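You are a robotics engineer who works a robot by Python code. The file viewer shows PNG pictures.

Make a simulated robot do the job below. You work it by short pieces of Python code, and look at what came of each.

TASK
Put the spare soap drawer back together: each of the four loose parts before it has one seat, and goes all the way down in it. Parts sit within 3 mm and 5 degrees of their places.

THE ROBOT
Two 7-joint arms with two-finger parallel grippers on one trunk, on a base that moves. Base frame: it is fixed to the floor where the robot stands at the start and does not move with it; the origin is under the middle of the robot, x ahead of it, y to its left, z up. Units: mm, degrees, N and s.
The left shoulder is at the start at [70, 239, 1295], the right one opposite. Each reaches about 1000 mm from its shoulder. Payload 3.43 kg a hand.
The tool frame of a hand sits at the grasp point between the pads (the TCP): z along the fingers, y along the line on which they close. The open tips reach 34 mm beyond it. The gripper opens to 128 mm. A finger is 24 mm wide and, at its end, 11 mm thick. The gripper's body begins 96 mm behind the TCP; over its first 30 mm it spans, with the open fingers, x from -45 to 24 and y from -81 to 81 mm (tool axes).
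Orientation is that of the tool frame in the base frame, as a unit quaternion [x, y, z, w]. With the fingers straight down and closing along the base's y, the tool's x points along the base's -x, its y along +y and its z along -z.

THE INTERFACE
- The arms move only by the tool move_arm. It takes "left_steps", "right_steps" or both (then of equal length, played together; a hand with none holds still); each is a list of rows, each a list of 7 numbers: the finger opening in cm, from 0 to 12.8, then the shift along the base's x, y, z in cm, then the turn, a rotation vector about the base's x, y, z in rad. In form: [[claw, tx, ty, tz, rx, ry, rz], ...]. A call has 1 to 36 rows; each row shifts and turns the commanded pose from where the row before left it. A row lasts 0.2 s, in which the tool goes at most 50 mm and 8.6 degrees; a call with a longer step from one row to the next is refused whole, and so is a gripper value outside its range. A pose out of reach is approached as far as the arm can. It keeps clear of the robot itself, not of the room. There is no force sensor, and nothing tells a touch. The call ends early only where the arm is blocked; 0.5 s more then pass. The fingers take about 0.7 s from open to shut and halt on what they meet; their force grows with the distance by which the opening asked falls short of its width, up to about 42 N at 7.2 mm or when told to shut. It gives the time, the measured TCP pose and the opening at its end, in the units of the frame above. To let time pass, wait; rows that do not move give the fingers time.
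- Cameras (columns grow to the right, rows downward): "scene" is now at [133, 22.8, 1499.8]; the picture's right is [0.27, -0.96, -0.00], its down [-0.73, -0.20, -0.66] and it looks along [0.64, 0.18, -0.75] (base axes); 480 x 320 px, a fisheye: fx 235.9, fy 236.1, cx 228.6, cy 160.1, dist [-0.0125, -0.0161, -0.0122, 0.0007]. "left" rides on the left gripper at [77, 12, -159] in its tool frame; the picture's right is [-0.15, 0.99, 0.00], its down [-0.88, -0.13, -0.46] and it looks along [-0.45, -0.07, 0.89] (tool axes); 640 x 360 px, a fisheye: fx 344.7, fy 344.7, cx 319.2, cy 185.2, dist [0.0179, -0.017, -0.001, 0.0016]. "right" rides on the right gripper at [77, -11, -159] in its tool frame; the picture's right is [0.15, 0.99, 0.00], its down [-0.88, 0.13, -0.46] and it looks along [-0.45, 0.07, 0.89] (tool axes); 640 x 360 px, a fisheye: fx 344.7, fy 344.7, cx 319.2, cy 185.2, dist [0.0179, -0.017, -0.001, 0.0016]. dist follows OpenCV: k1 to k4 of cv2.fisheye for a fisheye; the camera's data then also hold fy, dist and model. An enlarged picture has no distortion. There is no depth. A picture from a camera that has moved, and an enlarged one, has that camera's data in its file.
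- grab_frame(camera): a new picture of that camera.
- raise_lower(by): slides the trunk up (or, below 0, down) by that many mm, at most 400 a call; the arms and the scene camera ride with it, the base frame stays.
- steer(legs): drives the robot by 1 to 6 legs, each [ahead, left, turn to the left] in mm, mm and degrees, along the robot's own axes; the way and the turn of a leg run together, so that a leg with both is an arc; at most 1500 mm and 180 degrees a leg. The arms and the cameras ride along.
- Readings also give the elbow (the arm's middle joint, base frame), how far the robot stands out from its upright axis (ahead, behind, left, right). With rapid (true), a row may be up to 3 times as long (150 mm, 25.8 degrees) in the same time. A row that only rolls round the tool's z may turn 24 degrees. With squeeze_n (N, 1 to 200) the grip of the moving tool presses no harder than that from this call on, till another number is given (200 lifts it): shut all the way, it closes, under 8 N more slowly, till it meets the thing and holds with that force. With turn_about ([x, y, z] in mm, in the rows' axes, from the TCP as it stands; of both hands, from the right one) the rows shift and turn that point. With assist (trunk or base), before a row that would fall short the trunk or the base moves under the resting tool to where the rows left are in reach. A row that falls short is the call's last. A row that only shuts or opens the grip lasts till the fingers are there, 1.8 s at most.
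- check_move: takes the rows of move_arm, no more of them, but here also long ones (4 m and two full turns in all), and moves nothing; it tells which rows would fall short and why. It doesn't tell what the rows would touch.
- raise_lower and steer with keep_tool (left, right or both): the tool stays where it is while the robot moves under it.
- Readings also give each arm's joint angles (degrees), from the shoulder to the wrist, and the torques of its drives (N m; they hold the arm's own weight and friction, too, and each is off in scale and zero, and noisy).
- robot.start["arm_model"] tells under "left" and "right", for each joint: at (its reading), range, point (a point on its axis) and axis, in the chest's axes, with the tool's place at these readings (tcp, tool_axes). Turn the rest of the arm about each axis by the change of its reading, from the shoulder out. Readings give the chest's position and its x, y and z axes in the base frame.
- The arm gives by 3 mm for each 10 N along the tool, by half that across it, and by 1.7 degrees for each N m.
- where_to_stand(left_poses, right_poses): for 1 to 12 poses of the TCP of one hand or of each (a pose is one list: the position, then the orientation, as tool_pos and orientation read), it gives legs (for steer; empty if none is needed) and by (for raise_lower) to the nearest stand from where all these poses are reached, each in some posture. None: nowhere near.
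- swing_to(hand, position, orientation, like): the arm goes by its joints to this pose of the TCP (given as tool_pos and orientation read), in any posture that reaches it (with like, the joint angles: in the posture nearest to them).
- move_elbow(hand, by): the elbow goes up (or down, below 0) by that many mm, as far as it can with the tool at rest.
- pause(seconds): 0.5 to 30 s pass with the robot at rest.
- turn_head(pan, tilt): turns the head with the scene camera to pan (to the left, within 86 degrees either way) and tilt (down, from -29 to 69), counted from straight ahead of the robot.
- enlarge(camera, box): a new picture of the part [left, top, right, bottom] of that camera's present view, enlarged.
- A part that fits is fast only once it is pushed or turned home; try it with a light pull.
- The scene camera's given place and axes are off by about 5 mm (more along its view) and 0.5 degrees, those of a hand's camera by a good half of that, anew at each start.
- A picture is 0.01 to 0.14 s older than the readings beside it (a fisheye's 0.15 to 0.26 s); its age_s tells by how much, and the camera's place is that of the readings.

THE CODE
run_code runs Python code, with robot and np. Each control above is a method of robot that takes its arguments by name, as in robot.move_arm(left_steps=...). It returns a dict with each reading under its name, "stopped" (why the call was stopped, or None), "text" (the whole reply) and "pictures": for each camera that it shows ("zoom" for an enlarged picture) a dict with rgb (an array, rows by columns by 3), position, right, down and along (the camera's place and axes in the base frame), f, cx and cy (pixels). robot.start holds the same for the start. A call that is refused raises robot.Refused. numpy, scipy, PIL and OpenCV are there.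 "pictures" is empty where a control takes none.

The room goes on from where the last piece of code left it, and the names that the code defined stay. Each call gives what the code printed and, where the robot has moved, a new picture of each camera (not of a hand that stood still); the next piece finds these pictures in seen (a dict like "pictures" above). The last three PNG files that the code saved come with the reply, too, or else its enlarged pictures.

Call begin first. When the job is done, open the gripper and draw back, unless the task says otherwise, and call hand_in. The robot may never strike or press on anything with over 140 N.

Request:
begin()

```text
The code runs in /workdir/runs/start0.
clock: 0.0
left_tool_pos: [410.9, 323.2, 1139.8]
left_orientation: [-0.001, 1.0, 0.0, -0.001]
left_finger_gap: 127.9
left_joint angles: [-27.3, 128.9, 25.7, 136.3, 110.0, -61.1, 59.1]
left_joint torques: [17.6, 13.9, 8.02, -2.89, 0.02, -0.02, -0.05]
left_elbow: [226.8, 563.1, 1529.1]
right_tool_pos: [517.1, -82.9, 1151.1]
right_orientation: [-0.001, 1.0, -0.001, 0.0]
right_finger_gap: 127.8
right_joint angles: [110.7, 27.9, -101.0, 114.1, -73.8, 81.8, -96.7]
right_joint torques: [19.36, -2.08, 6.49, -3.93, -0.03, -0.06, -0.12]
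right_elbow: [437.8, -411.4, 1429.7]
trunk travel left (down, up): [-775.0, 165.0]
robot x, y, heading: [-2.5, -1.4, -0.1]
stands out: [561.0, 299.0, 650.0, 482.0]
chest position: [4.8, 0.2, 1293.8]
chest axes: [[1.0, 0.0, -0.0035], [0.0, 1.0, -0.0009], [0.0035, 0.0009, 1.0]]
head pan, tilt: [15.4, 48.6]
at 0 s; pictures: scene, right, left
```

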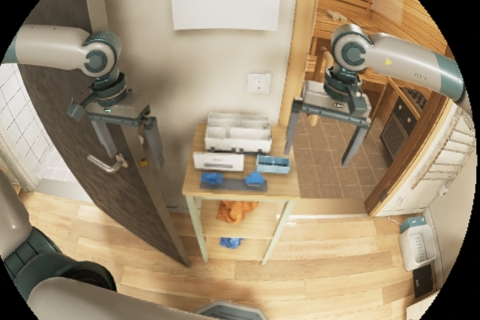

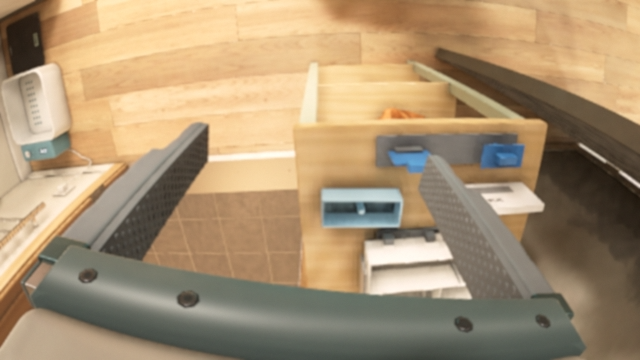

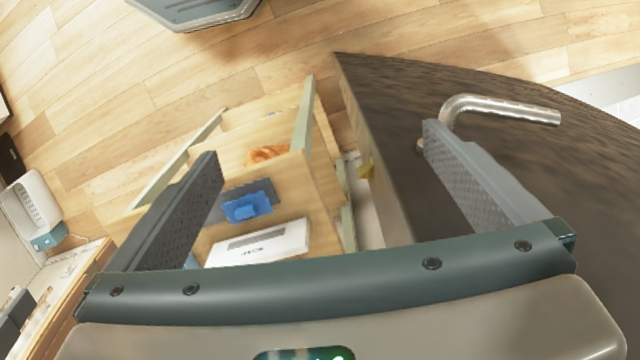

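```python
print(robot.start.keys())
for k,v in robot.start['pictures'].items():
    print(k,{a:b for a,b in v.items() if a!='rgb'})
r=robot.enlarge(camera='scene',box=[175,100,310,205])
r=robot.enlarge(camera='right',box=[300,110,560,300])
print(r['text'])
print(robot.start['arm_model'])
```

```text
dict_keys(['stopped', 'text', 'clock', 'left_tool_pos', 'left_orientation', 'left_finger_gap', 'left_joint angles', 'left_joint torques', 'left_elbow', 'right_tool_pos', 'right_orientation', 'right_finger_gap', 'right_joint angles', 'right_joint torques', 'right_elbow', 'trunk travel left (down, up)', 'robot x, y, heading', 'stands out', 'chest position', 'chest axes', 'head pan, tilt', 'pictures', 'arm_model'])
scene {'position': array([ 133. ,   22.8, 1499.8]), 'right': array([ 2.662e-01, -9.639e-01, -1.000e-04]), 'down': array([-0.7251, -0.2002, -0.659 ]), 'along': array([ 0.6352,  0.1755, -0.7522]), 'f': 235.9, 'cx': 228.6, 'cy': 160.1, 'fy': 236.1, 'dist': array([-0.0125, -0.0161, -0.0122,  0.0007]), 'model': 'fisheye', 'age_s': 0.178}
right {'position': array([ 437.4,  -92.3, 1309.5]), 'right': array([-1.446e-01,  9.894e-01, -4.000e-04]), 'down': array([0.8811, 0.129 , 0.455 ]), 'along': array([ 0.4502,  0.0654, -0.8906]), 'f': 344.7, 'cx': 319.2, 'cy': 185.2, 'fy': 344.7, 'dist': array([ 0.0179, -0.017 , -0.001 ,  0.0016]), 'model': 'fisheye', 'age_s': 0.221}
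left {'position': array([ 332.7,  336.5, 1298.7]), 'right': array([ 0.1451,  0.9894, -0.0024]), 'down': array([ 0.8808, -0.1281,  0.4558]), 'along': array([ 0.4506, -0.0684, -0.89  ]), 'f': 344.7, 'cx': 319.2, 'cy': 185.2, 'fy': 344.7, 'dist': array([ 0.0179, -0.017 , -0.001 ,  0.0016]), 'model': 'fisheye', 'age_s': 0.171}
1.99 times; it has an f, cx and cy of its own
{'left': {'at': [-27.35, 128.92, 25.67, 136.26, 110.05, -61.05, 59.09], 'range': [[-66.0, 170.0], [-23.0, 147.0], [-147.0, 147.0], [2.0, 144.0], [-164.0, 164.0], [-115.0, 115.0], [-172.0, 172.0]], 'point': [[65.4, 162.2, 0.7], [65.4, 238.3, 0.8], [102.3, 338.2, 72.7], [219.4, 562.5, 237.0], [297.3, 492.9, 195.1], [401.2, 321.3, 84.9], [401.6, 321.3, 29.9]], 'axis': [[0.0, -1.0, -0.0009], [0.8899, 0.0004, -0.4562], [-0.2866, -0.7775, -0.5598], [0.0655, 0.567, -0.8211], [-0.4538, 0.7498, 0.4816], [-0.8573, -0.5148, -0.0064], [-0.0069, -0.0009, 1.0]], 'slides': [False, False, False, False, False, False, False], 'tcp': [402.8, 321.5, -151.1], 'tool_axes': [[-1.0, -0.0013, -0.0069], [-0.0013, 1.0, 0.0009], [0.0069, 0.0009, -1.0]]}, 'right': {'at': [110.7, 27.94, -101.01, 114.07, -73.82, 81.82, -96.74], 'range': [[-66.0, 170.0], [-23.0, 147.0], [-147.0, 147.0], [2.0, 144.0], [-164.0, 164.0], [-115.0, 115.0], [-172.0, 172.0]], 'point': [[65.4, -164.4, 0.4], [65.4, -240.6, 0.4], [171.5, -300.8, 40.8], [435.2, -413.1, 134.8], [479.2, -309.6, 128.9], [506.2, -84.6, 96.7], [506.5, -84.6, 41.7]], 'axis': [[0.0, -1.0, -0.0009], [0.3568, 0.0008, -0.9342], [0.8253, -0.4688, 0.3148], [-0.2667, 0.1679, 0.949], [0.1179, 0.983, -0.1407], [-0.993, 0.1182, -0.0063], [0.0064, 0.0009, -1.0]], 'slides': [False, False, False, False, False, False, False], 'tcp': [507.7, -84.4, -139.3], 'tool_axes': [[-1.0, 0.0008, -0.0064], [0.0008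, 1.0, 0.0009], [0.0064, 0.0009, -1.0]]}}
at 0 s; pictures: 002_zoom.png, 003_zoom.png
```

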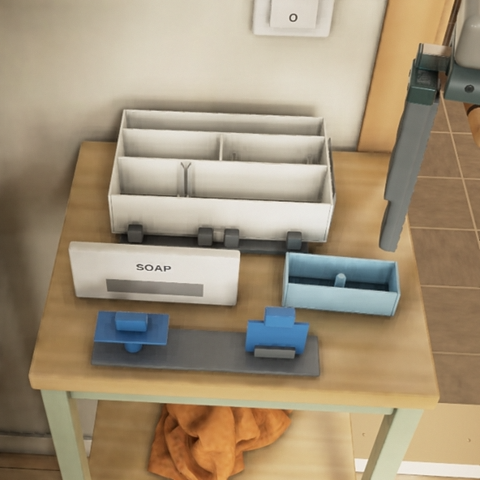

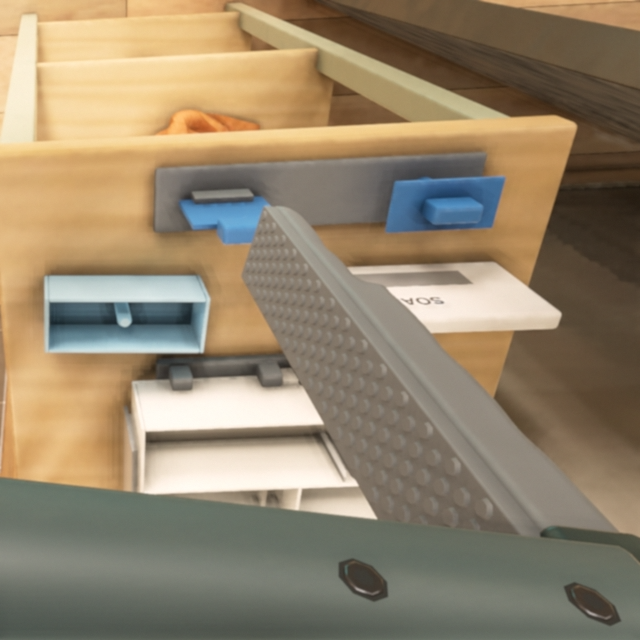

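```python
r=robot.enlarge(camera='scene',box=[198,120,278,175])
r=robot.enlarge(camera='scene',box=[185,145,255,200])
r=robot.enlarge(camera='scene',box=[235,145,305,200])
print({a:b for a,b in r['pictures']['zoom'].items() if a!='rgb'}, r['pictures']['zoom']['rgb'].shape)
```

```text
{'position': array([ 133. ,   22.8, 1499.8]), 'right': array([ 2.662e-01, -9.639e-01, -1.000e-04]), 'down': array([-0.7251, -0.2002, -0.659 ]), 'along': array([ 0.6352,  0.1755, -0.7522]), 'f': 1536.7, 'cx': -42.2, 'cy': 154.8, 'age_s': 0.178} (480, 480, 3)
at 0 s; pictures: 004_zoom.png, 005_zoom.png, 006_zoom.png
```

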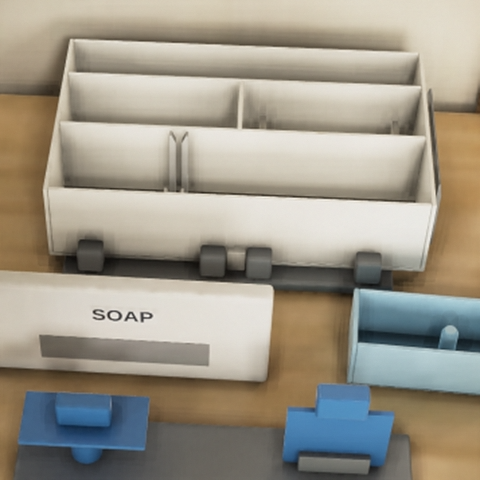

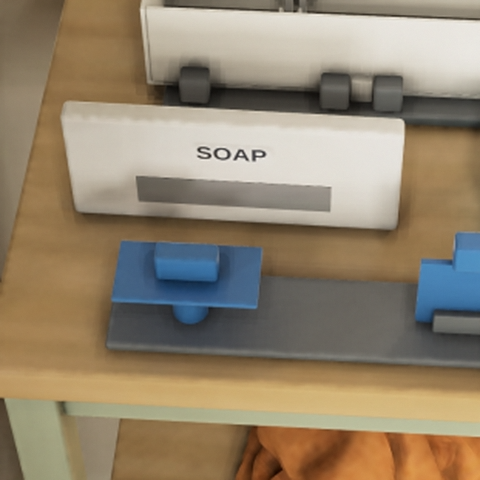

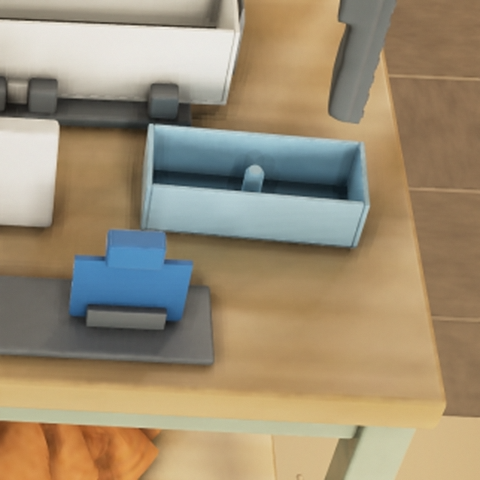

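```python
import cv2, pickle
from PIL import Image, ImageDraw
from scipy.spatial.transform import Rotation as R
from scipy.optimize import least_squares
np.set_printoptions(precision=2,suppress=True,linewidth=160)
def camR(c):
    M=np.array([c['right'],c['down'],c['along']],float)
    u,s,vt=np.linalg.svd(M); return u@vt
def ray(c,u,v):
    fy=c.get('fy',c['f'])
    x=(u-c['cx'])/c['f']; y=(v-c['cy'])/fy
    if c.get('model')=='fisheye':
        k=c['dist']; td=np.hypot(x,y); t=td
        for i in range(20):
            t=td/(1+k[0]*t**2+k[1]*t**4+k[2]*t**6+k[3]*t**8)
        s=np.sin(t)/td if td>1e-9 else 1
        d=np.array([x*s,y*s,np.cos(t)])
    else:
        d=np.array([x,y,1.]); d/=np.linalg.norm(d)
    return np.array(c['position'],float), camR(c).T@d
def proj(c,P):
    P=np.atleast_2d(np.array(P,float)); q=(P-c['position'])@camR(c).T
    fy=c.get('fy',c['f'])
    if c.get('model')=='fisheye':
        k=c['dist']; r=np.hypot(q[:,0],q[:,1]); t=np.arctan2(r,q[:,2])
        td=t*(1+k[0]*t**2+k[1]*t**4+k[2]*t**6+k[3]*t**8)
        s=td/np.maximum(r,1e-9); x=q[:,0]*s; y=q[:,1]*s
    else:
        x=q[:,0]/q[:,2]; y=q[:,1]/q[:,2]
    return np.stack([x*c['f']+c['cx'],y*fy+c['cy']],1)
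def tri(*obs):
    A=np.zeros((3,3)); b=np.zeros(3); rs=[]
    for c,u,v in obs:
        o,d=ray(c,u,v); M=np.eye(3)-np.outer(d,d); A+=M; b+=M@o; rs.append((o,M))
    P=np.linalg.solve(A,b)
    return P,[round(float(np.linalg.norm(M@(P-o))),2) for o,M in rs]
def onplane(c,u,v,val,ax=2):
    o,d=ray(c,u,v); return o+d*(val-o[ax])/d[ax]
def zoom(cam,box):
    return robot.enlarge(camera=cam,box=[int(b) for b in box])['pictures']['zoom']
S0=zoom('scene',[175,100,310,205]); R0=zoom('right',[300,110,560,300])
print('table near-left', tri((S0,29,374),(R0,575,125)))
print('cup far-right top', tri((S0,396,262),(R0,47,351)))
print('cup far-left top', tri((S0,286,253),(R0,205,352)))
print('cup near-left top', tri((S0,285,283),(R0,209,302)))
print('cup near-right top', tri((S0,399,292),(R0,45,304)))
print('drawer near-right top', tri((S0,333,204),(R0,142,431)))
print('panel left top', tri((S0,70,243),(R0,559,320)))
print('cap near-left', tri((S0,94,341),(R0,504,177)))
print('cap far-right', tri((S0,168,315),(R0,385,231)))
print('mat near-right', tri((S0,319,375),(R0,157,169)))
```

```text
table near-left (array([509.51, 288.3 , 847.19]), [0.03, 0.03])
cup far-right top (array([731.31, -42.71, 869.32]), [1.41, 1.41])
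cup far-left top (array([708.56,  73.45, 876.21]), [0.6, 0.6])
cup near-left top (array([666.74,  66.15, 875.62]), [0.22, 0.22])
cup near-right top (array([690.51, -50.11, 869.05]), [1.68, 1.68])
drawer near-right top (array([772.39,  35.75, 898.44]), [0.37, 0.37])
panel left top (array([620.85, 279.24, 923.47]), [0.4, 0.4])
cap near-left (array([542.51, 229.92, 881.51]), [1.23, 1.23])
cap far-right (array([592.83, 170.14, 878.42]), [0.04, 0.04])
mat near-right (array([581.9 ,  13.06, 848.94]), [1.21, 1.21])
at 0 s; pictures: 007_zoom.png, 008_zoom.png
```

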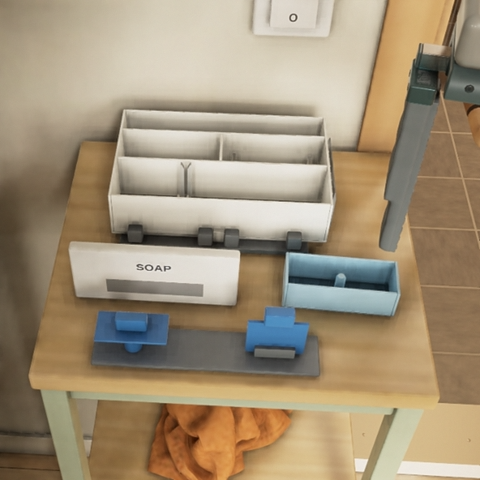

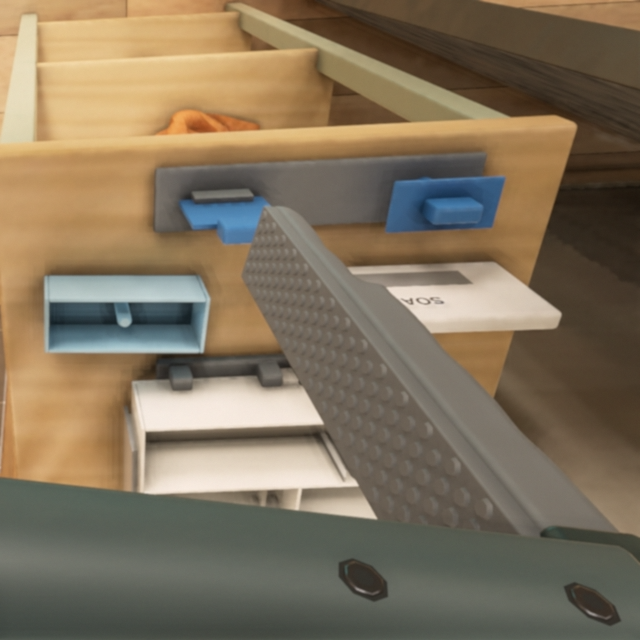

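```python
for n,p in dict(fl=(80,141),fr=(385,153),nl=(29,374),nr=(438,394)).items():
    print(n,onplane(S0,*p,843))
for n,p in dict(fl=(123,110),fr=(324,117),nl=(109,195),nr=(333,204)).items():
    print('drawer',n,onplane(S0,*p,900))
z=zoom('scene',[100,0,420,320])
print(robot.where_to_stand(right_poses=[[800,60,900,0,1,0,0],[560,220,880,0,1,0,0]],left_poses=None) if False else '')
help(robot.move_arm)
```

```text
fl [859.63 366.87 843.  ]
fr [940.11 -12.78 843.  ]
nl [511.9  289.98 843.  ]
nr [ 595.84 -100.57  843.  ]
drawer fl [865.53 307.06 900.  ]
drawer fr [917.23  68.53 900.  ]
drawer nl [719.02 274.13 900.  ]
drawer nr [770.26  35.52 900.  ]

Help on function call in module __main__:

call(**given)
at 0 s; pictures: 009_zoom.png
```

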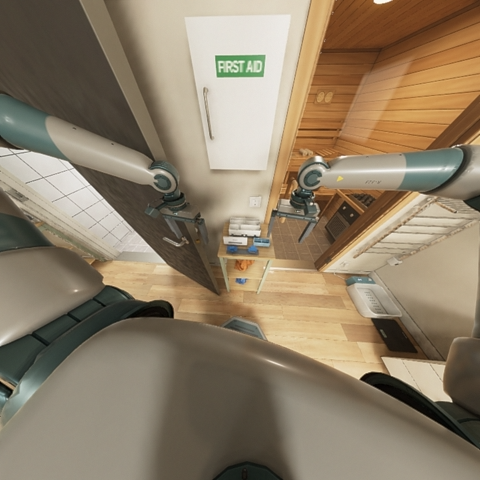

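```python
r=robot.turn_head(pan=15,tilt=15); print(r['text']); A1=r['pictures'].get('scene') or robot.grab_frame(camera='scene')['pictures']['scene']
Image.fromarray(A1['rgb']).resize((960,640),Image.LANCZOS).save('a1.png')
r=robot.turn_head(pan=15,tilt=69); A2=r['pictures'].get('scene') or robot.grab_frame(camera='scene')['pictures']['scene']
Image.fromarray(A2['rgb']).resize((960,640),Image.LANCZOS).save('a2.png')
r=robot.turn_head(pan=55,tilt=35); A3=r['pictures'].get('scene') or robot.grab_frame(camera='scene')['pictures']['scene']
Image.fromarray(A3['rgb']).resize((960,640),Image.LANCZOS).save('a3.png')
for a in (A1,A2,A3): print(a['position'])
```

```text
clock: 1.4
left_tool_pos: [410.7, 323.4, 1139.6]
left_orientation: [-0.001, 1.0, -0.001, -0.001]
left_finger_gap: 127.9
left_joint angles: [-27.3, 128.9, 25.6, 136.2, 110.1, -61.1, 59.0]
left_joint torques: [17.3, 13.09, 7.86, -2.35, 0.0, -0.07, -0.07]
left_elbow: [226.8, 563.1, 1529.1]
right_tool_pos: [516.9, -81.8, 1152.4]
right_orientation: [-0.001, 1.0, -0.002, -0.001]
right_finger_gap: 127.8
right_joint angles: [110.7, 27.9, -101.0, 113.9, -73.7, 81.9, -96.9]
right_joint torques: [19.24, -2.21, 6.66, -4.18, -0.02, -0.08, -0.17]
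right_elbow: [437.8, -411.4, 1429.7]
trunk travel left (down, up): [-775.0, 165.0]
robot x, y, heading: [-2.5, -1.4, -0.1]
stands out: [562.0, 299.0, 650.0, 482.0]
chest position: [4.8, 0.2, 1293.8]
chest axes: [[1.0, 0.0, -0.0035], [0.0, 1.0, -0.0009], [0.0035, 0.0009, 1.0]]
head pan, tilt: [15.0, 14.9]
[ 149.    26.4 1553.5]
[ 110.3   16.1 1475.3]
[ 107.5   76.  1520.4]
at 4 s; pictures: scene, a1.png, a2.png, a3.png
```

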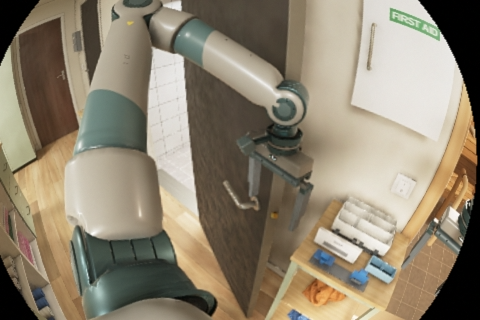

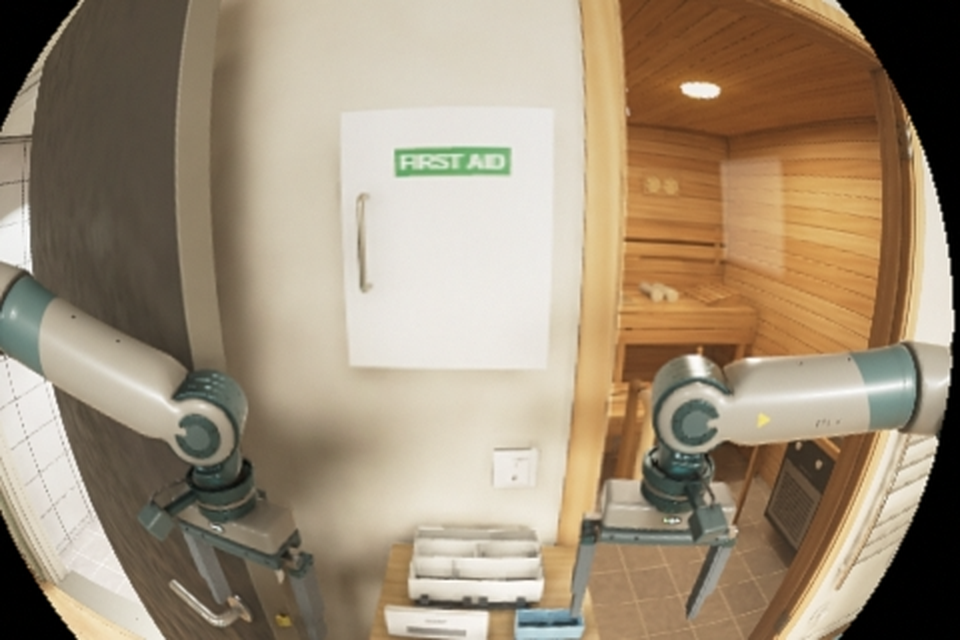

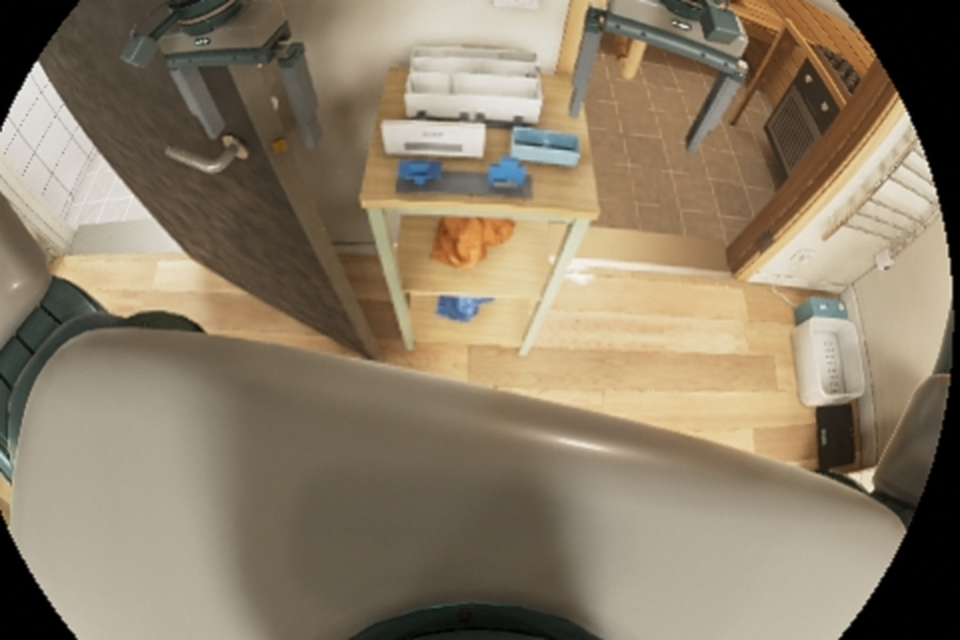

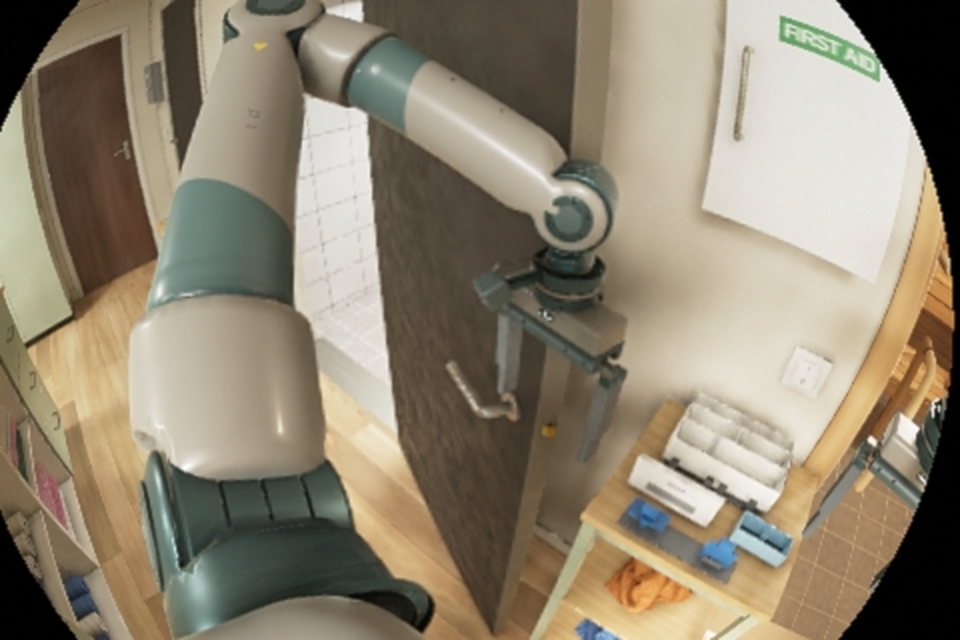

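```python
Sc=robot.start['pictures']['scene']; Lc=robot.start['pictures']['left']; Rc=robot.start['pictures']['right']
print('door edge floor',onplane(A2,366/2,355/2,0),onplane(A3,495/2,630/2,0),onplane(Lc,333,52,0))
print('door hinge floor',onplane(A3,399/2,440/2,0),onplane(A2,190/2,258/2,0))
print('cab BL',tri((A1,350/2,366/2),(A3,703/2,209/2),(Sc,174,29)))
print('cab BR',tri((A1,547/2,369/2),(A3,873/2,281/2),(Sc,278,31)))
print('switch',tri((A1,515/2,468/2),(A3,806/2,371/2),(Sc,259,83)))
print('handle tip',tri((A3,451/2,366/2),(Sc,89,158),(Lc,559,118)))
print('table legs',onplane(A2,410/2,350/2,0),onplane(A2,524/2,355/2,0))
print('base front',onplane(Sc,230,302,200),onplane(Lc,180,32,200))
print('door frame right',onplane(A2,737/2,280/2,0), 'thing',onplane(A2,800/2,400/2,0))
```

```text
door edge floor [459.76 421.97   0.  ] [466.87 387.9    0.  ] [452.37 367.07   0.  ]
door hinge floor [ 642.83 1275.7     0.  ] [ 636.89 1278.12    0.  ]
cab BL (array([ 749.58,  358.6 , 1300.68]), [0.72, 0.81, 0.92])
cab BR (array([ 877.54,   69.93, 1280.31]), [2.95, 4.47, 2.03])
switch (array([ 968.87,  125.72, 1020.53]), [2.42, 2.11, 0.9])
handle tip (array([ 436.07,  565.49, 1013.14]), [1.2, 1.34, 1.7])
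table legs [515.32 285.37   0.  ] [595.3  -80.93   0.  ]
base front [278.35  55.44 200.  ] [ 273.87 -112.3   200.  ]
door frame right [1112.92 -874.58    0.  ] thing [  681.18 -1221.9      0.  ]
at 4 s; pictures: none, as the robot has not moved
```

```python
TH=np.radians(12.1)
F=np.array([np.cos(TH),np.sin(TH),0]); L=np.array([-np.sin(TH),np.cos(TH),0]); Z=np.array([0,0,1.])
TM=np.array([F,L,Z])
def T(f,l,z): return f*F+l*L+z*Z
def toT(P): return np.array(P)@TM.T
st={}
def upd(r):
    for k,v in r.items():
        if k not in('pictures','text'): st[k]=v
    return r
upd(robot.pause(seconds=0.5))
def pose(h): return np.array(st[h+'_tool_pos'],float), R.from_quat(st[h+'_orientation'])
grip={'left':12.8,'right':12.8}
def rows_to(h,P,Q=None,step=40,astep=7,g=None,start=None,nmin=1):
    p,q=pose(h) if start is None else start
    if Q is None: Q=q
    d=np.array(P,float)-p; rv=(Q*q.inv()).as_rotvec()
    n=int(max(nmin,np.ceil(np.linalg.norm(d)/step),np.ceil(np.degrees(np.linalg.norm(rv))/astep)))
    g=grip[h] if g is None else g
    return [[g,*(d/n/10),*(rv/n)] for i in range(n)]
def show(h='right'):
    p,q=pose(h); print(h,'T',toT(p),'x',toT(q.apply([1,0,0])),'z',toT(q.apply([0,0,1])),'gap',st[h+'_finger_gap'],'elbowT',toT(st[h+'_elbow']),'j',st[h+'_joint angles'],'stopped',st.get('stopped'))
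rows=rows_to('left',[330,300,1080]); 
rows+=rows_to('left',[170,400,720],start=(np.array([330,300,1080.]),pose('left')[1]))
print(robot.check_move(left_steps=[list(map(float,x)) for x in rows])['text'])
```

```text
left hand would fall short: row 2, 3, 4, 5, 6, 7, 8, 9, 10, 11, 12, 13, 14 (row 2: joint 4 at its end (1 is at the shoulder); short by 17.0 mm and 0.0 degrees; another posture of the arm reaches the last pose; with assist the robot looks for a place from which the rows are in reach)
at 5 s; pictures: scene
```

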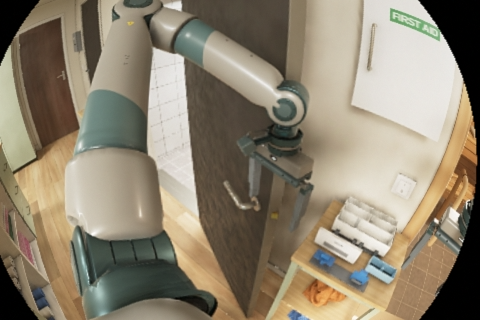

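```python
def path_rows(h,wps,step=40,astep=7,g=None):
    cur=pose(h); rows=[]
    for w in wps:
        P,Q=(w if isinstance(w,tuple) else (w,None))
        Q=cur[1] if Q is None else Q
        rows+=rows_to(h,P,Q,step,astep,g,start=cur); cur=(np.array(P,float),Q)
    return [list(map(float,x)) for x in rows]
for wps in ([[400,270,1100],[370,270,900],[300,300,760],[170,400,700]],[[390,270,1050],[340,280,850],[200,380,680]]):
    rows=path_rows('left',wps); print(len(rows),robot.check_move(left_steps=rows)['text'])
```

```text
17 left hand would fall short: row 8, 9, 10, 11, 12, 13, 14, 15, 16, 17 (row 8: joint 1, 2 at its end (1 is at the shoulder); short by 4.0 mm and 0.0 degrees; another posture of the arm reaches the last pose; with assist the robot looks for a place from which the rows are in reach)
16 left hand would fall short: row 8, 9, 10, 11, 12, 13, 14, 15, 16 (row 8: joint 1, 2, 4 at its end (1 is at the shoulder); short by 18.0 mm and 0.0 degrees; another posture of the arm reaches the last pose; with assist the robot looks for a place from which the rows are in reach)
at 5 s; pictures: scene
```

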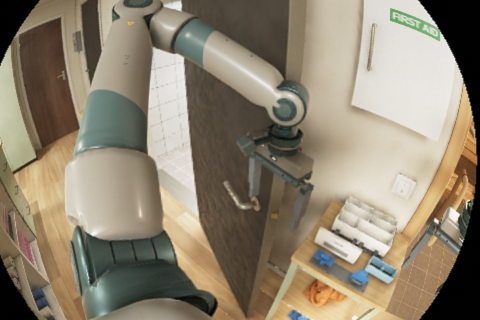

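```python
r=upd(robot.turn_head(pan=86,tilt=45)); A4=robot.grab_frame(camera='scene')['pictures']['scene']
Image.fromarray(A4['rgb']).resize((960,640),Image.LANCZOS).save('a4.png')
r=upd(robot.turn_head(pan=-70,tilt=45)); A5=robot.grab_frame(camera='scene')['pictures']['scene']
Image.fromarray(A5['rgb']).resize((960,640),Image.LANCZOS).save('a5.png')
r=upd(robot.turn_head(pan=15,tilt=48))
AM=robot.start['arm_model']
def fk(h,j,chest=None):
    m=AM[h]; Rm=np.eye(3); t=np.zeros(3); pts=[]
    for i in range(7):
        p=np.array(m['point'][i]); a=np.array(m['axis'][i]); a=a/np.linalg.norm(a)
        pts.append(Rm@p+t)
        Ri=R.from_rotvec(a*np.radians(j[i]-m['at'][i])).as_matrix()
        t=Rm@(p-Ri@p)+t; Rm=Rm@Ri
    tcp=Rm@np.array(m['tcp'])+t; ax=Rm@np.array(m['tool_axes']).T
    cp,ca=(np.array(st['chest position']),np.array(st['chest axes']).T) if chest is None else chest
    return np.array([ca@p+cp for p in pts]), ca@tcp+cp, ca@ax
for j in ([0,10,0,30,0,0,0],[-20,15,0,80,0,-60,0],[-20,15,0,80,0,60,0]):
    print(j,*fk('left',j),sep='\n')
```

```text
[0, 10, 0, 30, 0, 0, 0]
[[  70.2   162.4  1294.13]
 [  70.19  238.5  1294.15]
 [  70.28  260.83 1167.61]
 [ 102.9   312.97  872.25]
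 [ 128.49  331.95  764.3 ]
 [ 242.97  366.39  569.13]
 [ 270.53  374.65  522.24]]
[361.   401.9  367.86]
[[-0.87  0.    0.5 ]
 [ 0.09  0.98  0.15]
 [-0.49  0.17 -0.85]]
[-20, 15, 0, 80, 0, -60, 0]
[[  70.2   162.4  1294.13]
 [  70.2   238.5  1294.16]
 [  27.84  271.77 1177.49]
 [ -40.59  349.45  894.12]
 [  36.96  362.57  813.61]
 [ 235.67  372.85  700.48]
 [ 236.33  386.22  647.13]]
[238.28 430.28 471.59]
[[-1.    0.09  0.01]
 [ 0.09  0.97  0.24]
 [ 0.01  0.24 -0.97]]
[-20, 15, 0, 80, 0, 60, 0]
[[  70.2   162.4  1294.13]
 [  70.2   238.5  1294.16]
 [  27.84  271.77 1177.49]
 [ -40.59  349.45  894.12]
 [  36.96  362.57  813.61]
 [ 235.67  372.85  700.48]
 [ 282.78  361.92  726.68]]
[437.94 326.06 812.72]
[[ 0.51  0.09  0.86]
 [ 0.17  0.97 -0.2 ]
 [-0.85  0.24  0.48]]
at 11 s; pictures: scene, a4.png, a5.png
```

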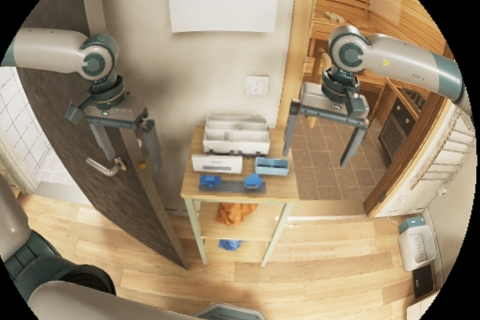

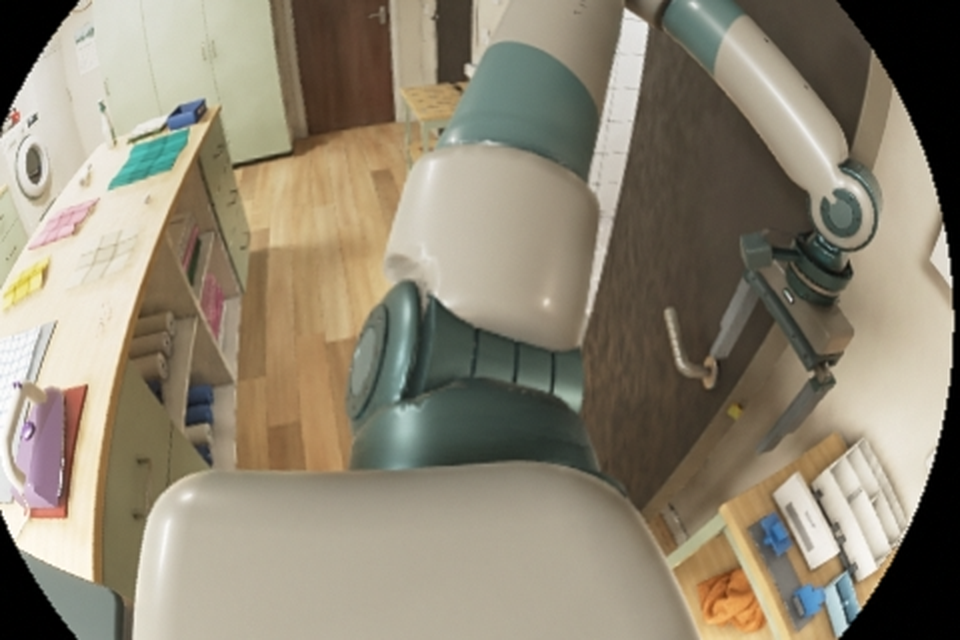

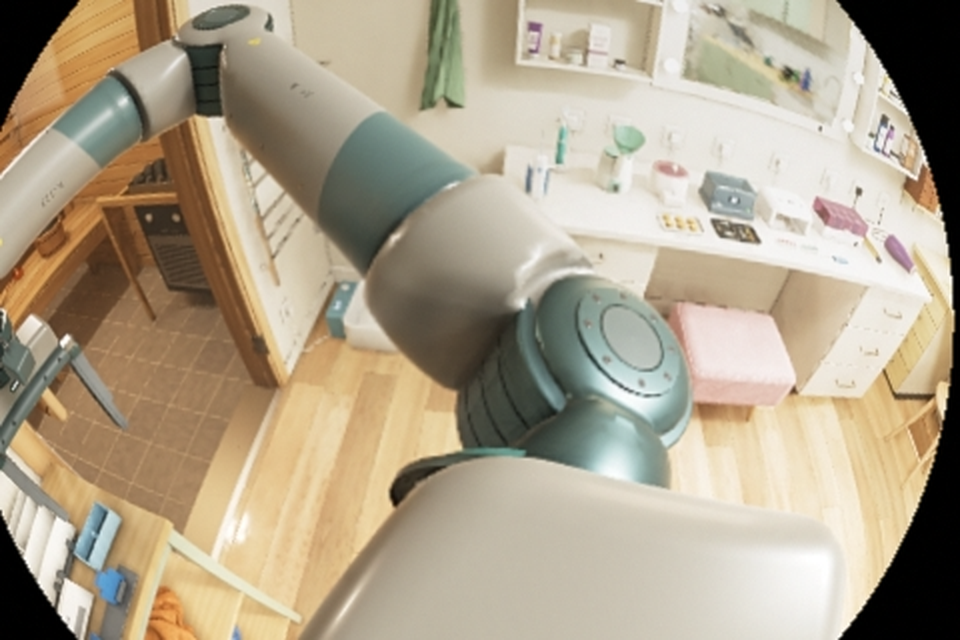

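```python
print('counter',onplane(A4,115/2,420/2,900),onplane(A4,220/2,107/2,900),onplane(A4,240/2,300/2,0))
r=upd(robot.move_arm(left_steps=path_rows('left',[[390,270,1090]],step=25))); show('left')
r=upd(robot.move_elbow(hand='left',by=-300)); show('left'); print(st['left_elbow'])
for wps in ([[370,280,900],[300,330,760],[170,400,650]],):
    rows=path_rows('left',wps); print(len(rows),robot.check_move(left_steps=rows)['text'])
```

```text
counter [-540.26  474.7   900.  ] [-927.05 2197.    900.  ] [-937.86 1804.81    0.  ]
left T [ 437.18  181.59 1090.7 ] x [-0.98  0.21  0.  ] z [-0. -0. -1.] gap 127.9 elbowT [ 391.43  454.34 1524.4 ] j [-38.8, 135.4, 31.4, 142.9, 99.6, -53.5, 76.9] stopped None
left T [ 437.58  182.02 1090.3 ] x [-0.98  0.21  0.  ] z [-0. -0. -1.] gap 127.9 elbowT [ 414.28  516.54 1381.  ] j [-66.2, 120.9, 68.4, 142.9, 96.5, -79.9, 81.0] stopped None
[296.8, 591.9, 1381.0]
15 left hand would fall short: row 6, 7, 8, 9, 10, 11, 12, 13, 14, 15 (row 6: joint 1, 2 at its end (1 is at the shoulder); short by 27.0 mm and 0.0 degrees; another posture of the arm reaches the last pose; with assist the robot looks for a place from which the rows are in reach)
at 15 s; pictures: scene, left
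```

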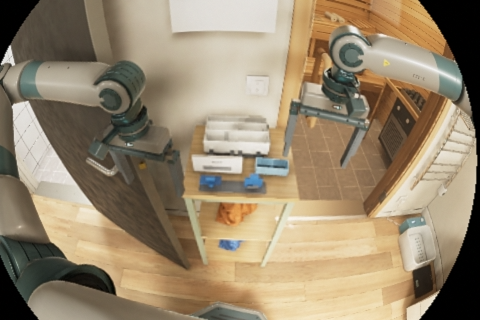

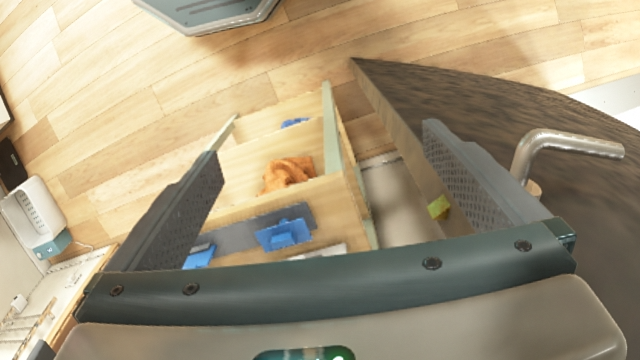

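```python
q0=pose('left')[1]
def yaw(q,a): return R.from_euler('z',a,degrees=True)*q
for wps in ([([370,340,1100],yaw(q0,10)),([290,500,1100],yaw(q0,45)),([100,640,1050],yaw(q0,80))],):
    rows=path_rows('left',wps,step=30); print(len(rows),robot.check_move(left_steps=rows)['text'])
```

```text
18 every row is in reach
at 15 s; pictures: scene
```

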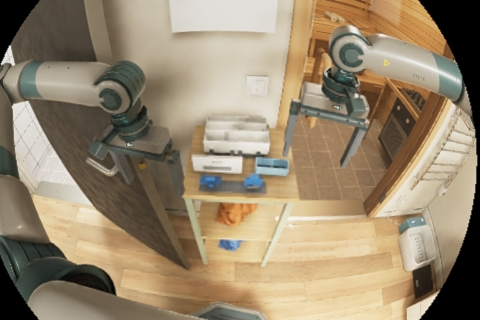

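```python
r=upd(robot.move_arm(left_steps=rows)); show('left'); print(st['left_elbow'],st['left_tool_pos'],st['stands out'])
```

```text
left T [ 230.45  605.55 1050.9 ] x [-0.38 -0.93  0.  ] z [ 0.  0. -1.] gap 127.9 elbowT [ -78.47  570.93 1149.2 ] j [-61.6, 40.7, 86.9, 128.6, 82.5, -115.3, 68.1] stopped None
[-196.4, 541.8, 1149.2] [98.4, 640.4, 1050.9] [561.0, 299.0, 687.0, 481.0]
at 19 s; pictures: scene, left
```

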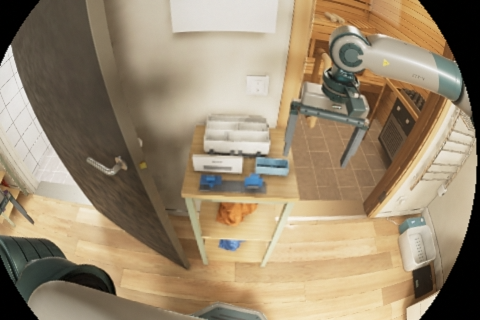

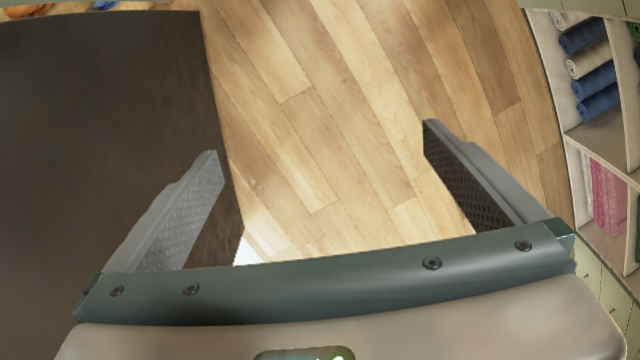

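```python
r=upd(robot.move_arm(right_steps=path_rows('right',[[500,-82,1080]],step=30)))
r=upd(robot.steer(legs=[[0,0,12.2],[170,0,0]])); print(r['text'])
r=upd(robot.turn_head(pan=0,tilt=48))
show('right')
```

```text
clock: 23.9
left_tool_pos: [123.4, 680.9, 1053.0]
left_orientation: [0.723, -0.691, 0.001, 0.0]
left_finger_gap: 127.9
left_joint angles: [-61.6, 40.7, 87.0, 128.6, 82.7, -115.4, 68.2]
left_joint torques: [-10.76, 11.34, 8.55, 2.73, -0.03, 0.02, 0.05]
left_elbow: [-145.3, 523.9, 1147.3]
right_tool_pos: [671.7, 62.7, 1081.8]
right_orientation: [-0.108, 0.994, -0.001, -0.001]
right_finger_gap: 127.8
right_joint angles: [105.2, 28.0, -105.0, 118.4, -81.7, 77.0, -92.2]
right_joint torques: [19.28, -1.63, 6.43, -3.31, -0.02, -0.07, -0.21]
right_elbow: [697.0, -266.0, 1388.6]
trunk travel left (down, up): [-774.0, 166.0]
robot x, y, heading: [165.2, 35.9, 12.6]
stands out: [550.0, 299.0, 686.0, 484.0]
chest position: [167.8, 38.6, 1293.5]
chest axes: [[0.9762, 0.2168, -0.0012], [-0.2168, 0.9762, -0.0014], [0.0009, 0.0016, 1.0]]
head pan, tilt: [15.0, 48.1]
right T [ 670.24  -78.95 1081.1 ] x [-1.   -0.01  0.  ] z [-0. -0. -1.] gap 127.8 elbowT [ 624.6  -406.36 1391.1 ] j [105.2, 28.0, -105.0, 118.4, -81.7, 77.0, -92.3] stopped None
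at 25 s; pictures: scene, right, left
```

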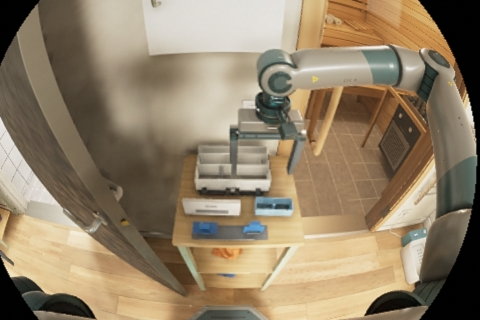

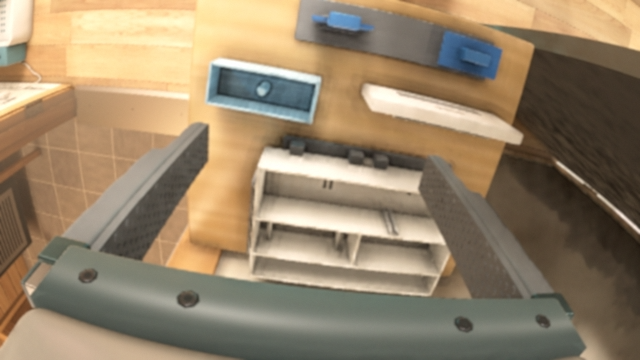

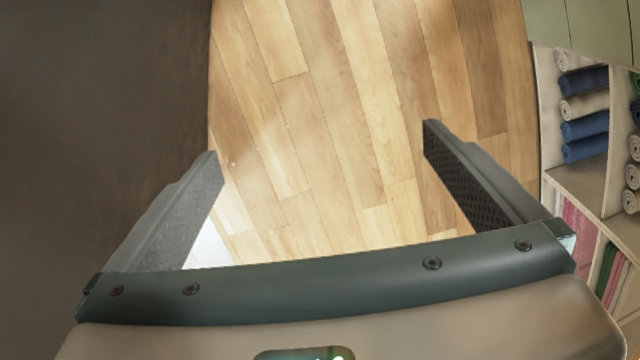

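```python
V={}
def zs(name,cam,box):
    c=zoom(cam,box); c['tool']=pose('right'); c['cam']=cam; V[name]=c; return c
zs('r1a','right',[240,130,460,310]); zs('r1b','right',[195,0,395,150]); zs('r1c','right',[350,10,540,170])
```

```text
at 25 s; pictures: 041_zoom.png, 042_zoom.png, 043_zoom.png
```

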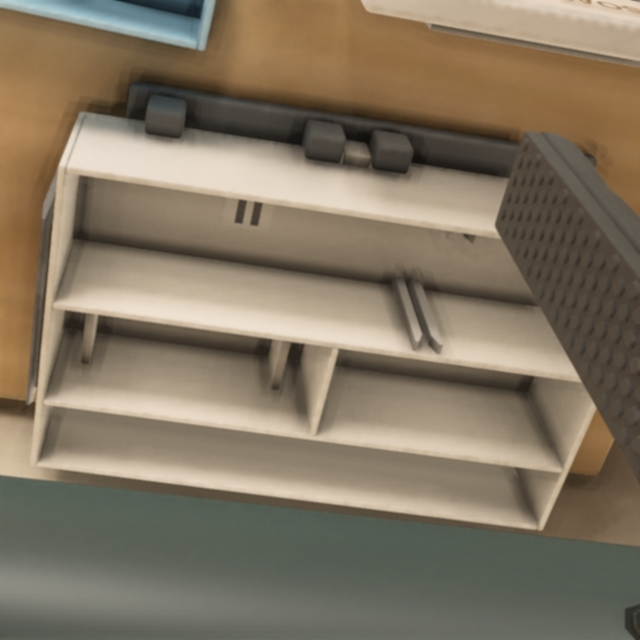

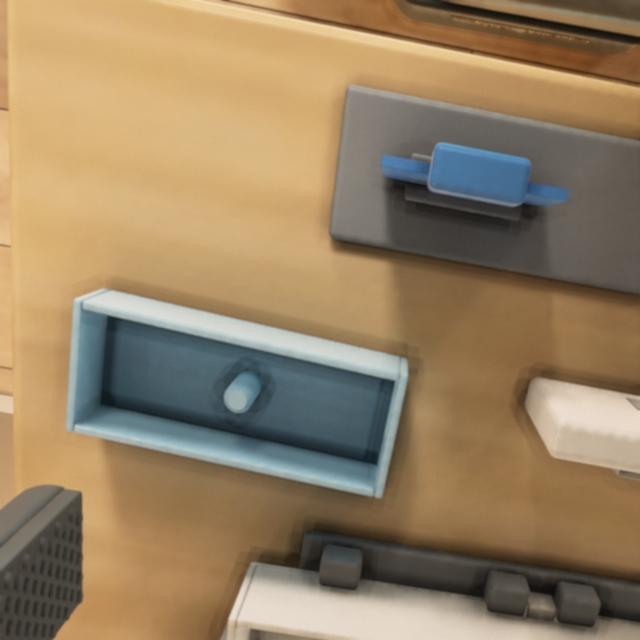

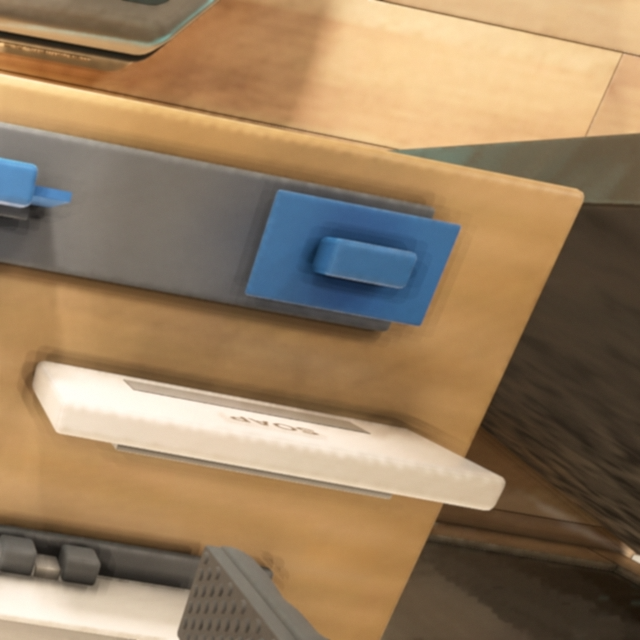

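```python
S1=seen['scene']; R1=seen['right']
print(S1['position'],toT(S1['position']))
for n,o in dict(cabBL=[(S1,147,54),(A1,350/2,366/2),(A3,703/2,209/2),(Sc,174,29)],cabBR=[(S1,279,50),(A1,547/2,369/2),(A3,873/2,281/2),(Sc,278,31)]).items():
    P,e=tri(*o); print(n,toT(P),e)
Image.fromarray(S1['rgb']).resize((1440,960),Image.LANCZOS).save('a1.png')
zs('s1a','scene',[180,135,300,255])
```

```text
[ 296.2   67.7 1500.1] [ 303.81    4.11 1500.1 ]
cabBL [ 795.27  190.81 1305.82] [3.42, 1.88, 1.75, 0.89]
cabBR [ 874.15 -116.55 1280.53] [3.02, 3.59, 4.45, 1.77]
at 25 s; pictures: a1.png
```

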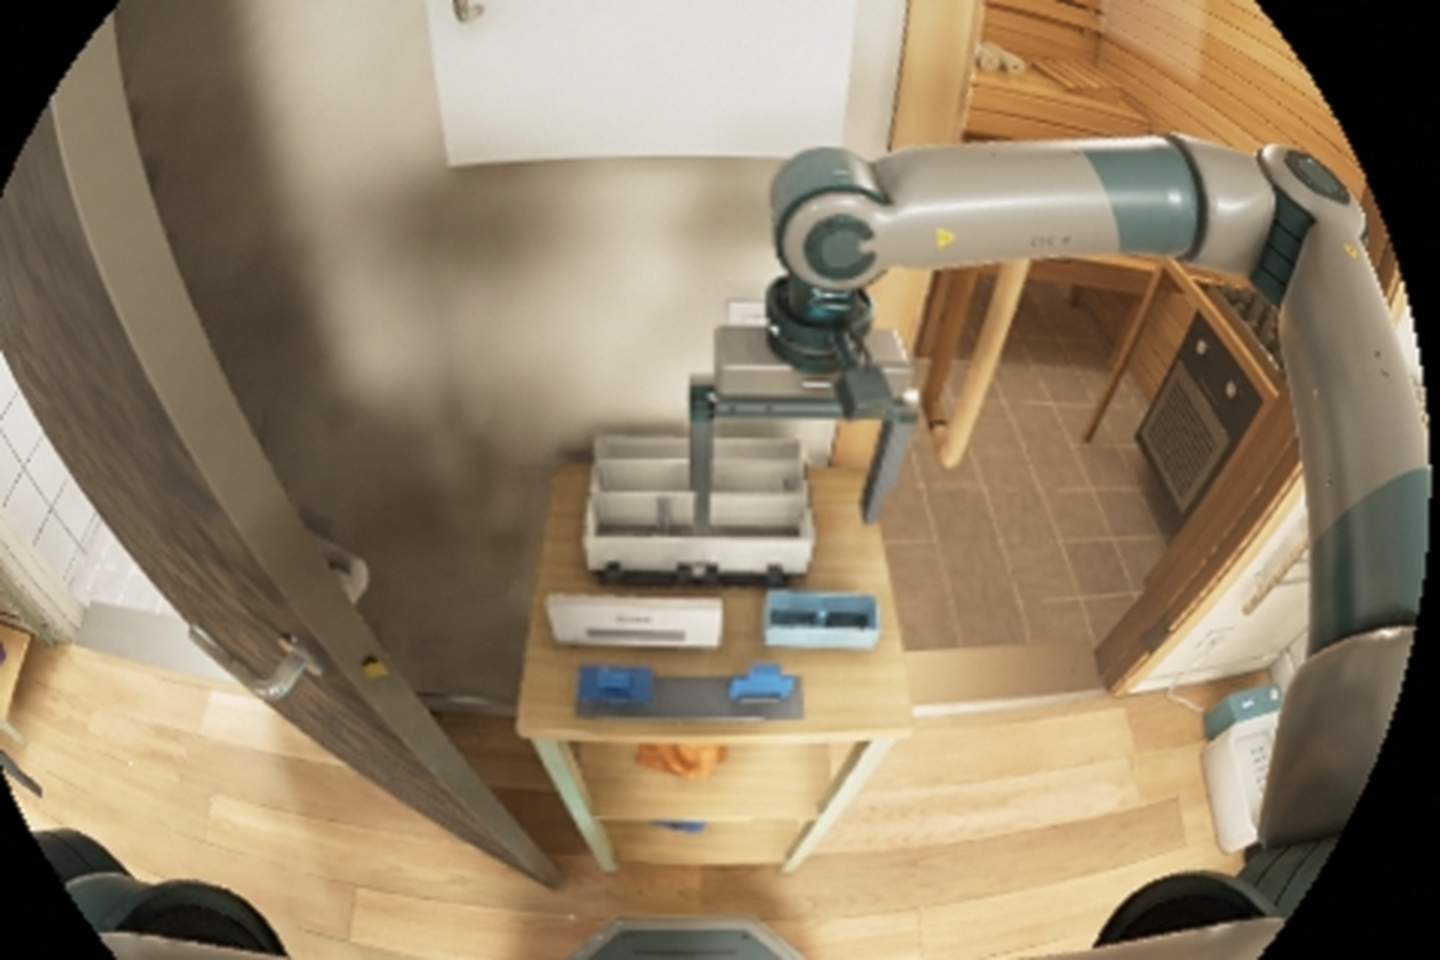

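```python
P,e=tri((S1,150,55.3),(A1,350/2,366/2),(A3,703/2,209/2),(Sc,174,29));print(toT(P),e)
print('wall',toT(onplane(S1,460/3,715/3,0)),toT(onplane(S1,1130/3,690/3,0)),toT(onplane(A2,350/2,253/2,0)))
print('door',toT(onplane(S1,556/3,888/3,0)))
def Qt(yaw=0,pitch=0,roll=0):
    # base: fingers down, camera towards the robot. yaw about z; pitch>0: fingers swing away from camera side's opposite
    M=np.array([-F,L,-Z]).T
    return R.from_euler('z',yaw,degrees=True)*R.from_matrix(M)*R.from_euler('y',pitch,degrees=True)*R.from_euler('x',roll,degrees=True)
def go(f,l,z,Q=None,step=30,astep=6,g=None,h='right',fix=1,verbose=True):
    P=T(f,l,z)
    if Q is None: Q=pose(h)[1]
    if g is not None: grip[h]=g
    rows=path_rows(h,[(P,Q)],step,astep)
    while rows:
        r=upd(getattr(robot,'move_arm')(**{h+'_steps':rows[:36]})); rows=rows[36:]
        if r['stopped']: print('STOPPED',r['stopped']); show(h); return r
    if verbose: show(h)
    return r
def chk(*wps,h='right'):
    rows=path_rows(h,[(T(*w[:3]),w[3]) for w in wps],60,12); print(robot.check_move(**{h+'_steps':rows[:36]})['text'])
print(toT(Qt(0,-20).apply([0,0,1])),toT(Qt(90).apply([1,0,0])))
chk((700,-80,990,Qt()),(800,-60,985,Qt(90)))
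chk((700,-80,990,Qt()),(800,-60,985,Qt(-90)))
```

```text
[ 813.9   194.6  1298.29] [1.95, 0.14, 0.48, 1.83]
wall [908.22 533.35   0.  ] [  920.99 -1157.68     0.  ] [917.75 424.3    0.  ]
door [518.66 271.13   0.  ]
[ 0.34  0.   -0.94] [-0. -1.  0.]
right hand would fall short: row 9, 10 (row 9: joint 7 at its end (1 is at the shoulder); short by 14.0 mm and 13.0 degrees; another posture of the arm reaches the last pose; with assist the robot looks for a place from which the rows are in reach)
every row is in reach
at 25 s; pictures: scene
```

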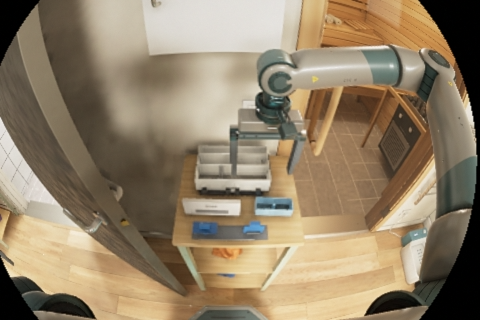

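```python
go(690,-60,995,Qt())
go(770,-30,990,Qt())
def full(name,cam='right'):
    c=robot.grab_frame(camera=cam)['pictures'][cam]; c['tool']=pose('right'); c['cam']=cam; V[name]=c; return c
def zat(name,P,size,cam='right'):
    c=robot.grab_frame(camera=cam)['pictures'][cam]
    u,v=proj(c,T(*P))[0]; H,W=c['rgb'].shape[:2]
    u=np.clip(u,size/2,W-size/2); v=np.clip(v,size/2,H-size/2)
    return zs(name,cam,[u-size/2,v-size/2,u+size/2,v+size/2])
full('r2')
zat('r2a',(835,-65,880),220); zat('r2b',(810,60,880),220); zat('s2',(930,-80,1040),70,'scene')
```

```text
right T [688.56 -60.27 995.1 ] x [-1.   -0.01  0.  ] z [-0. -0. -1.] gap 127.8 elbowT [ 645.14 -377.32 1332.5 ] j [97.0, 23.9, -109.3, 112.9, -90.3, 72.5, -92.0] stopped None
right T [769.84 -30.35 990.8 ] x [-1.  0. -0.] z [ 0.    0.01 -1.  ] gap 127.8 elbowT [ 658.8 -342.2 1321.4] j [94.6, 18.4, -107.1, 95.4, -87.1, 73.6, -103.5] stopped None
at 27 s; pictures: scene, right, 052_zoom.png, 054_zoom.png, 056_zoom.png
```

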